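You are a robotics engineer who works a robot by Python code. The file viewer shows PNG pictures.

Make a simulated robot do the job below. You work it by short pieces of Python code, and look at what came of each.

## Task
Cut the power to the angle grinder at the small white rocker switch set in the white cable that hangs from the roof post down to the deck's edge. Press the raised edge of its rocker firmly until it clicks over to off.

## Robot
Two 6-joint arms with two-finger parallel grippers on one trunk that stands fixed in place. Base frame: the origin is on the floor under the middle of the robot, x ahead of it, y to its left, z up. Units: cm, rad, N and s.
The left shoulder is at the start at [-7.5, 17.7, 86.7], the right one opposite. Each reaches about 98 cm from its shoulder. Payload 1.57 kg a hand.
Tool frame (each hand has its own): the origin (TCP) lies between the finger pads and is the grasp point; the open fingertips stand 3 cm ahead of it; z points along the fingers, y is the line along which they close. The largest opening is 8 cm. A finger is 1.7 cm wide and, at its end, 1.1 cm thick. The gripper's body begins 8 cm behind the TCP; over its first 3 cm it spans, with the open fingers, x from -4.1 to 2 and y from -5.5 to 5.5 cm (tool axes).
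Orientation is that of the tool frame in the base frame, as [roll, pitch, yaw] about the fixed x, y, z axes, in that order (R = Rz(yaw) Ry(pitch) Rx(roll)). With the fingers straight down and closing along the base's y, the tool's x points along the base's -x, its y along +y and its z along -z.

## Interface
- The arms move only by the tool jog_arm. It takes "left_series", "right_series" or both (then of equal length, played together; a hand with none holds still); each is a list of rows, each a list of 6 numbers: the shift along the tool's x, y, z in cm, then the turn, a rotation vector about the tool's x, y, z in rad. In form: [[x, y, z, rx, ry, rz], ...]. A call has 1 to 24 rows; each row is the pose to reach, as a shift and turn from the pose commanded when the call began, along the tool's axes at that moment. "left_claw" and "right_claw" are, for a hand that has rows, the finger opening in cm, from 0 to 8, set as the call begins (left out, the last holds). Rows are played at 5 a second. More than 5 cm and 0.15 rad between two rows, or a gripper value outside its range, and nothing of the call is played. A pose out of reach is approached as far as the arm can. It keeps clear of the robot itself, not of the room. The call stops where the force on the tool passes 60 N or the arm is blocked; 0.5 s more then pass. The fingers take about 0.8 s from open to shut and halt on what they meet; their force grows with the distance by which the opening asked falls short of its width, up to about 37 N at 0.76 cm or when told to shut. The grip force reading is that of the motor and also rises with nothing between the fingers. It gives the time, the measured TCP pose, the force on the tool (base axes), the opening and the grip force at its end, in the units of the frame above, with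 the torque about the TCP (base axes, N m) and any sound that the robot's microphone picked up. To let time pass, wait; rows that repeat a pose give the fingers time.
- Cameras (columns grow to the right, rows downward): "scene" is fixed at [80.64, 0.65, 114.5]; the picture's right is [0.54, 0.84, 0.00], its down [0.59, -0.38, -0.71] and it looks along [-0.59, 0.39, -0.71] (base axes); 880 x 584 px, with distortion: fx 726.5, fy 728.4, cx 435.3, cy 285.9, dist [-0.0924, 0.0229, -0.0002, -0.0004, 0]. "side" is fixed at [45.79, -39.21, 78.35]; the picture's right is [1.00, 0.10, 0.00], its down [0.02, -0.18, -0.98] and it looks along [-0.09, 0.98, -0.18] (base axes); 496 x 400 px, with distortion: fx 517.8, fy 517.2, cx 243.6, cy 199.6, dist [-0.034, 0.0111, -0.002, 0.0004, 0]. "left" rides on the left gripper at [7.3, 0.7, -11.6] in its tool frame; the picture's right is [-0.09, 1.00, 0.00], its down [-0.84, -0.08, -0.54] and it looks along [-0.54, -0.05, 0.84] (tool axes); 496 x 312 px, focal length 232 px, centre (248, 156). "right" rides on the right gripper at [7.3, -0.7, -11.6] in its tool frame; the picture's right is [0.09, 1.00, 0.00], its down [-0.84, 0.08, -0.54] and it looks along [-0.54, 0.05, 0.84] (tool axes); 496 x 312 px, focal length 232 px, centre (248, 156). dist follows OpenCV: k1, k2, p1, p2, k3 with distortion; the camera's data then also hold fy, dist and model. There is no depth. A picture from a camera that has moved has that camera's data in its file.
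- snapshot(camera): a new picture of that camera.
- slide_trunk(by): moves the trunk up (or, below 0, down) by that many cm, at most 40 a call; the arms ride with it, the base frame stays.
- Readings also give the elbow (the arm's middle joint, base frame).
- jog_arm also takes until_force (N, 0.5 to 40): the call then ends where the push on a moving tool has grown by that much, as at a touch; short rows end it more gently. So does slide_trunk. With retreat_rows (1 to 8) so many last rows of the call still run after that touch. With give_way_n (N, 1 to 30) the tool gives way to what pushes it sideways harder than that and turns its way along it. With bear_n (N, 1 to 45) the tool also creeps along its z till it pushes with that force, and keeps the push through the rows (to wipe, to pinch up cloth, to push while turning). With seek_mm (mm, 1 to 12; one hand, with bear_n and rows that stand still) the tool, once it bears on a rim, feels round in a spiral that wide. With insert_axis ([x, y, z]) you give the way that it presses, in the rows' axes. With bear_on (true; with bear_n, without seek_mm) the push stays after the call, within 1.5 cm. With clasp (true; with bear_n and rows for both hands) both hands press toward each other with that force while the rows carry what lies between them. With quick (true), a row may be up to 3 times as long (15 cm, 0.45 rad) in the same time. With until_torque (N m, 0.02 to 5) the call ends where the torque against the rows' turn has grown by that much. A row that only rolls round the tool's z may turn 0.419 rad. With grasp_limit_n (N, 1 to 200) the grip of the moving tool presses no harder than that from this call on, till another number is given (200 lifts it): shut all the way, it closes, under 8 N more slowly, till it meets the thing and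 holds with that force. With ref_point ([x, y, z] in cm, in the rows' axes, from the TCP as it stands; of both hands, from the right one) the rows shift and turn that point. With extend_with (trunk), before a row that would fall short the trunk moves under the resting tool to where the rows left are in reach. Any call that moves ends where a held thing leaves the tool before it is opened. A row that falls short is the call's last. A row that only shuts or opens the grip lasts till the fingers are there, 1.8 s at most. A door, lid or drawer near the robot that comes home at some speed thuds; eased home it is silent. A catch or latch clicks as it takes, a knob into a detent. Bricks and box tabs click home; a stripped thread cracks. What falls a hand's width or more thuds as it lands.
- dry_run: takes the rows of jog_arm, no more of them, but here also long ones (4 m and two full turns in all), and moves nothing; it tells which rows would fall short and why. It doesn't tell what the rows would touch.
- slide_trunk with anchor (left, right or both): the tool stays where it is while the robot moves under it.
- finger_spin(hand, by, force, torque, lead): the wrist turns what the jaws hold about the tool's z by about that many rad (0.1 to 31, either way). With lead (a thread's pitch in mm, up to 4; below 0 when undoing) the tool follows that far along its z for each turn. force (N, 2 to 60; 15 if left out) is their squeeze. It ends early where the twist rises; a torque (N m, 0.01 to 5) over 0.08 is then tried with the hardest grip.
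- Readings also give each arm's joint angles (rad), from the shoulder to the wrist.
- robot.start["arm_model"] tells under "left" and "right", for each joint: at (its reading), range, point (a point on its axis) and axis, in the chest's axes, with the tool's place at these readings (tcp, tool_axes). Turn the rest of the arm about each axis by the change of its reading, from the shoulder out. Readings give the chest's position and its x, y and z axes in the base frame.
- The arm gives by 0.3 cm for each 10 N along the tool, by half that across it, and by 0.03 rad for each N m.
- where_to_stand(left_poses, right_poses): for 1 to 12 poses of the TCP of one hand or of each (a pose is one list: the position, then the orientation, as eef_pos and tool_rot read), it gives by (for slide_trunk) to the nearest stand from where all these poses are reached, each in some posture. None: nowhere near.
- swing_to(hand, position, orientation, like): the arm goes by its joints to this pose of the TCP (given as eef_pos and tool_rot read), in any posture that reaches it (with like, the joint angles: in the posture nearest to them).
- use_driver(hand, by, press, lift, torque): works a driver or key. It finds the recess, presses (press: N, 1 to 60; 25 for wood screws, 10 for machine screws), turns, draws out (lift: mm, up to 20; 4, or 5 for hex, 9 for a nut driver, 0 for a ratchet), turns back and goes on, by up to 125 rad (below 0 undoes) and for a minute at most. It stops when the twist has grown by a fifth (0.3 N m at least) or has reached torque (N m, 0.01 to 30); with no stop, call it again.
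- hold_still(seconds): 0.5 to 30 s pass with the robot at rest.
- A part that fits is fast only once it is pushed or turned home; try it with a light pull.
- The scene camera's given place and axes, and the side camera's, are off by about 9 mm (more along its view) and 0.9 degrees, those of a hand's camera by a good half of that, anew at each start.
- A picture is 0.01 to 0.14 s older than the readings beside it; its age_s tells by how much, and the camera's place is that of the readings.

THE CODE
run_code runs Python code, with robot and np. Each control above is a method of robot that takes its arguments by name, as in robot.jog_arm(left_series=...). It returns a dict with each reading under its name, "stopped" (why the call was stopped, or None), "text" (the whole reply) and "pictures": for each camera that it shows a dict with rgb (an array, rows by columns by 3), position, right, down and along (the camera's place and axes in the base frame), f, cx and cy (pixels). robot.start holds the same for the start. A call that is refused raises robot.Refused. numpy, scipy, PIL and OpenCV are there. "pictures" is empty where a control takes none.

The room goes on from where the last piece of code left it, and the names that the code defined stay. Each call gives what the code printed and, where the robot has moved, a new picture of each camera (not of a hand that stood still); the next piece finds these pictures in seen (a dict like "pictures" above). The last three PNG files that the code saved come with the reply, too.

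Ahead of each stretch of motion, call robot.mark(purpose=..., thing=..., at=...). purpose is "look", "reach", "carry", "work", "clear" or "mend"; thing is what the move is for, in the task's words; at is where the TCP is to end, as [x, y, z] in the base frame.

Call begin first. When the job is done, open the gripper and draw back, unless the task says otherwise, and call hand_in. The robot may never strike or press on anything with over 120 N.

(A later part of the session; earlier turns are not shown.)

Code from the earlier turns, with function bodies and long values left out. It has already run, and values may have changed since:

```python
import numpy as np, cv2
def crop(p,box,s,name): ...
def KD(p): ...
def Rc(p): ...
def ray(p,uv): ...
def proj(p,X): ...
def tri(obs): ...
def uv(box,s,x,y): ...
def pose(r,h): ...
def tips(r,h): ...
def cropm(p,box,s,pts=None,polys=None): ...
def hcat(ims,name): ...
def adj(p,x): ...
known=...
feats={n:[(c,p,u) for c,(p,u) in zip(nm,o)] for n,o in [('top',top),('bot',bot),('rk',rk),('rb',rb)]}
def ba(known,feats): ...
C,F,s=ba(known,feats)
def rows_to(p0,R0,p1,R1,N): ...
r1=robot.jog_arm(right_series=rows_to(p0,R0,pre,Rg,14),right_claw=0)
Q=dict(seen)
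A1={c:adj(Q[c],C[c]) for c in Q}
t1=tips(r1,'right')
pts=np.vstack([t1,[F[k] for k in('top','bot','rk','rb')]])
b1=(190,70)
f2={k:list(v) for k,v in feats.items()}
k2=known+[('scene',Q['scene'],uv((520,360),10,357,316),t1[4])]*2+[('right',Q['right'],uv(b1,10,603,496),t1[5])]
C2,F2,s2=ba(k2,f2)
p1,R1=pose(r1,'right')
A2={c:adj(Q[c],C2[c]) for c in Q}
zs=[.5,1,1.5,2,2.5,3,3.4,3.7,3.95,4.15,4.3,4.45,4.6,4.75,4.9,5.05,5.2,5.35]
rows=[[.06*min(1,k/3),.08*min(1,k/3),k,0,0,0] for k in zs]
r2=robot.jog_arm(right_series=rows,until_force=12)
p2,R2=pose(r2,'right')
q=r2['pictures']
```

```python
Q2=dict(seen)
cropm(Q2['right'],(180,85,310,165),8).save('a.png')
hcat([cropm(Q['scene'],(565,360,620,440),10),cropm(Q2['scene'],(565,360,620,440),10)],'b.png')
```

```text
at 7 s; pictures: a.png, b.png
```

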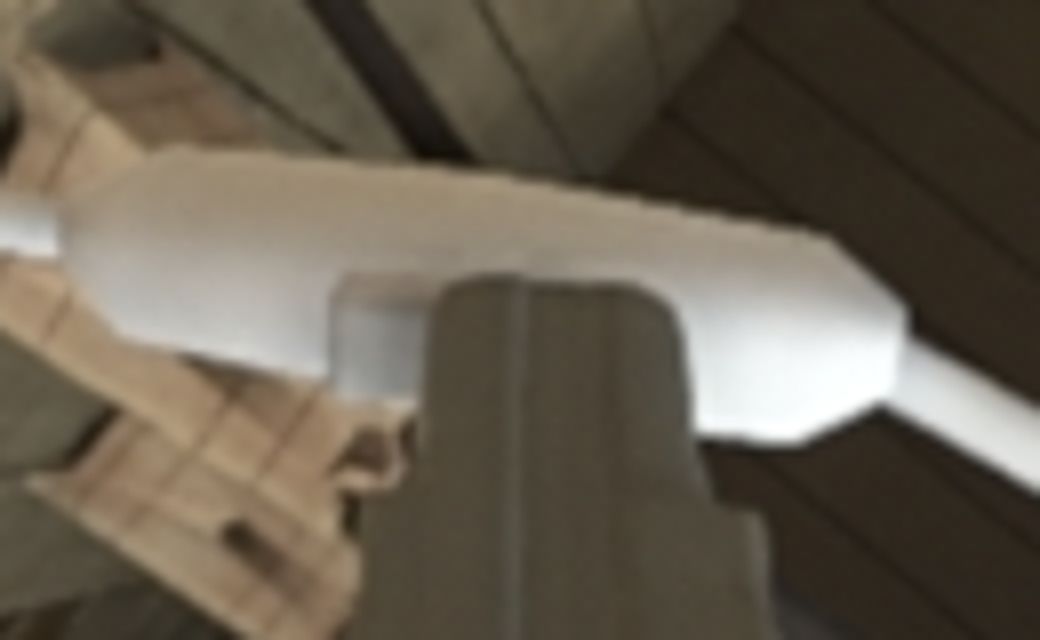

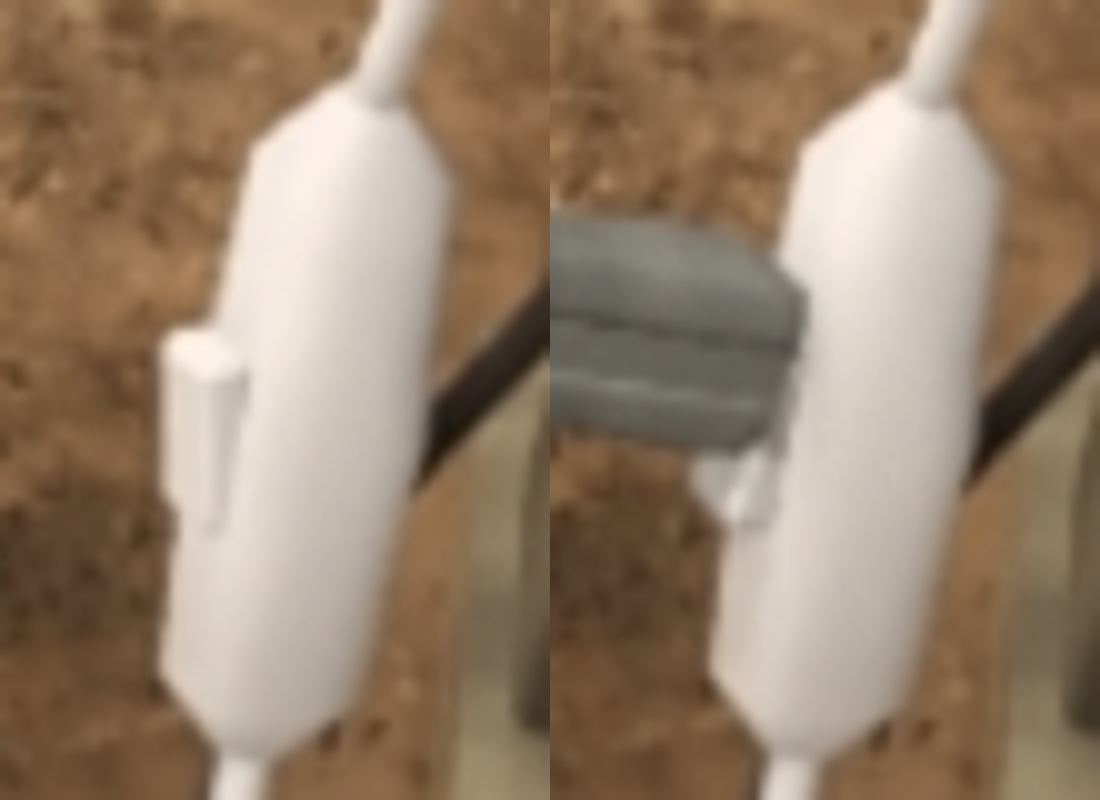

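```python
robot.mark(purpose='clear',thing='white rocker switch',at=list(map(float,p2-R2[:,2]*13)))
r3=robot.jog_arm(right_series=[[0,0,-k,0,0,0] for k in(.8,2.5)])
r4=robot.jog_arm(right_series=[[0,0,-k,0,0,0] for k in(2,4.6,7.2,9.4,10.5)],right_claw=8)
print([l for l in r3['text'].split('\n') if 'heard' in l or 'stopped' in l]);print(r4['text'])
q={c:robot.snapshot(camera=c) for c in('right','scene')}
q={c:(v['pictures'][c] if 'pictures' in v else v) for c,v in q.items()}
cropm(q['right'],(195,55,285,115),11).save('a.png')
hcat([cropm(Q['scene'],(565,360,620,440),10),cropm(q['scene'],(565,360,620,440),10)],'b.png')
```

```text
[]
t: 9.0
left_eef_pos: [27.61, 39.62, 67.7]
left_tool_rot: [-3.141, 0.0, -3.14]
left_ft_force: [-0.6, -0.9, -0.4]
left_moment: [0.01, -0.01, -0.01]
left_grip_width: 8.0
left_gripper_force: 0.0
left_joint angles: [0.576, 0.26, 0.0, 2.396, 0.11, 1.403, -0.585]
left_elbow: [6.36, 22.44, 117.65]
right_eef_pos: [42.85, 26.68, 55.38]
right_tool_rot: [2.007, 0.46, 2.913]
right_ft_force: [0.9, 0.2, -0.2]
right_moment: [0.0, 0.01, 0.03]
right_grip_width: 7.99
right_gripper_force: 0.1
right_joint angles: [-0.517, 1.108, 0.0, 2.766, 1.045, 0.623, -0.25]
right_elbow: [21.67, -2.58, 96.29]
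right joints allow a turn about the tool's z of: [3.142, -2.618]
trunk travel left (down, up): [-14.8, 18.0]
chest position: [-10.4, 0.03, 87.36]
chest axes: [[0.9801, 0.0, -0.1986], [0.0, 1.0, 0.0], [0.1986, 0.0, 0.9801]]
at 9 s; pictures: scene, right, side, a.png, b.png
```

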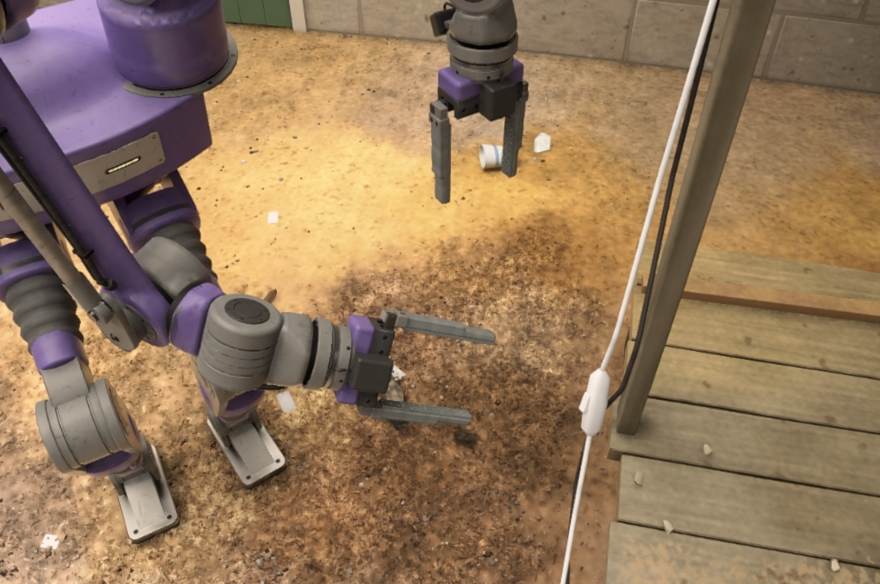

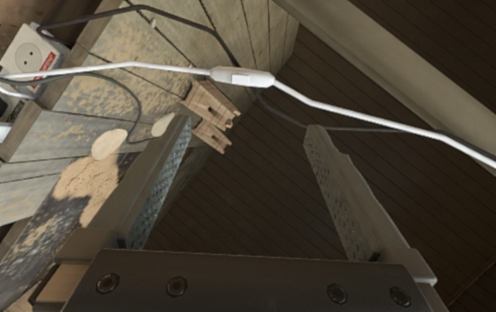

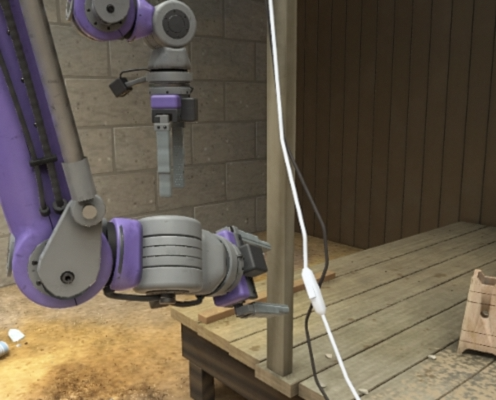

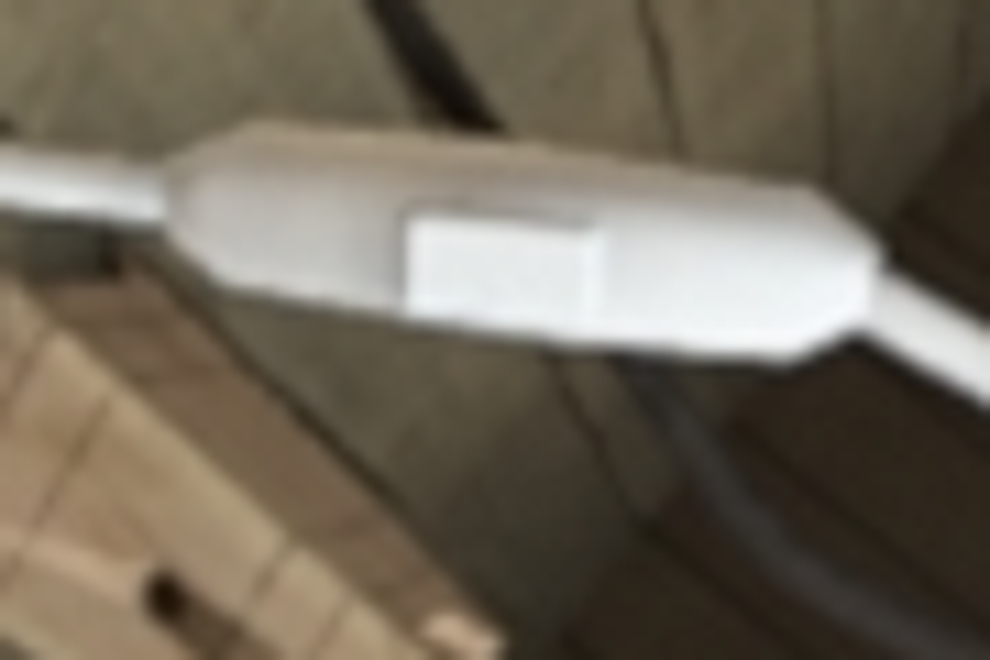

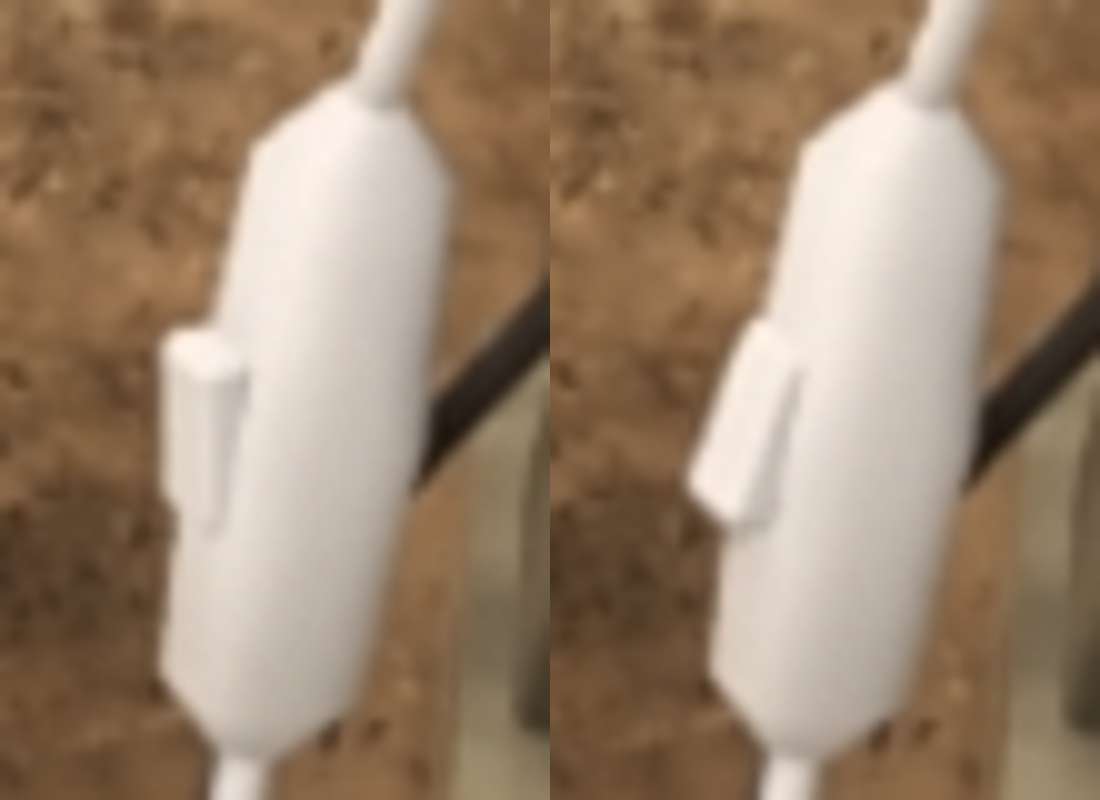

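Request:
hand_in()

```text
Handed in.
```

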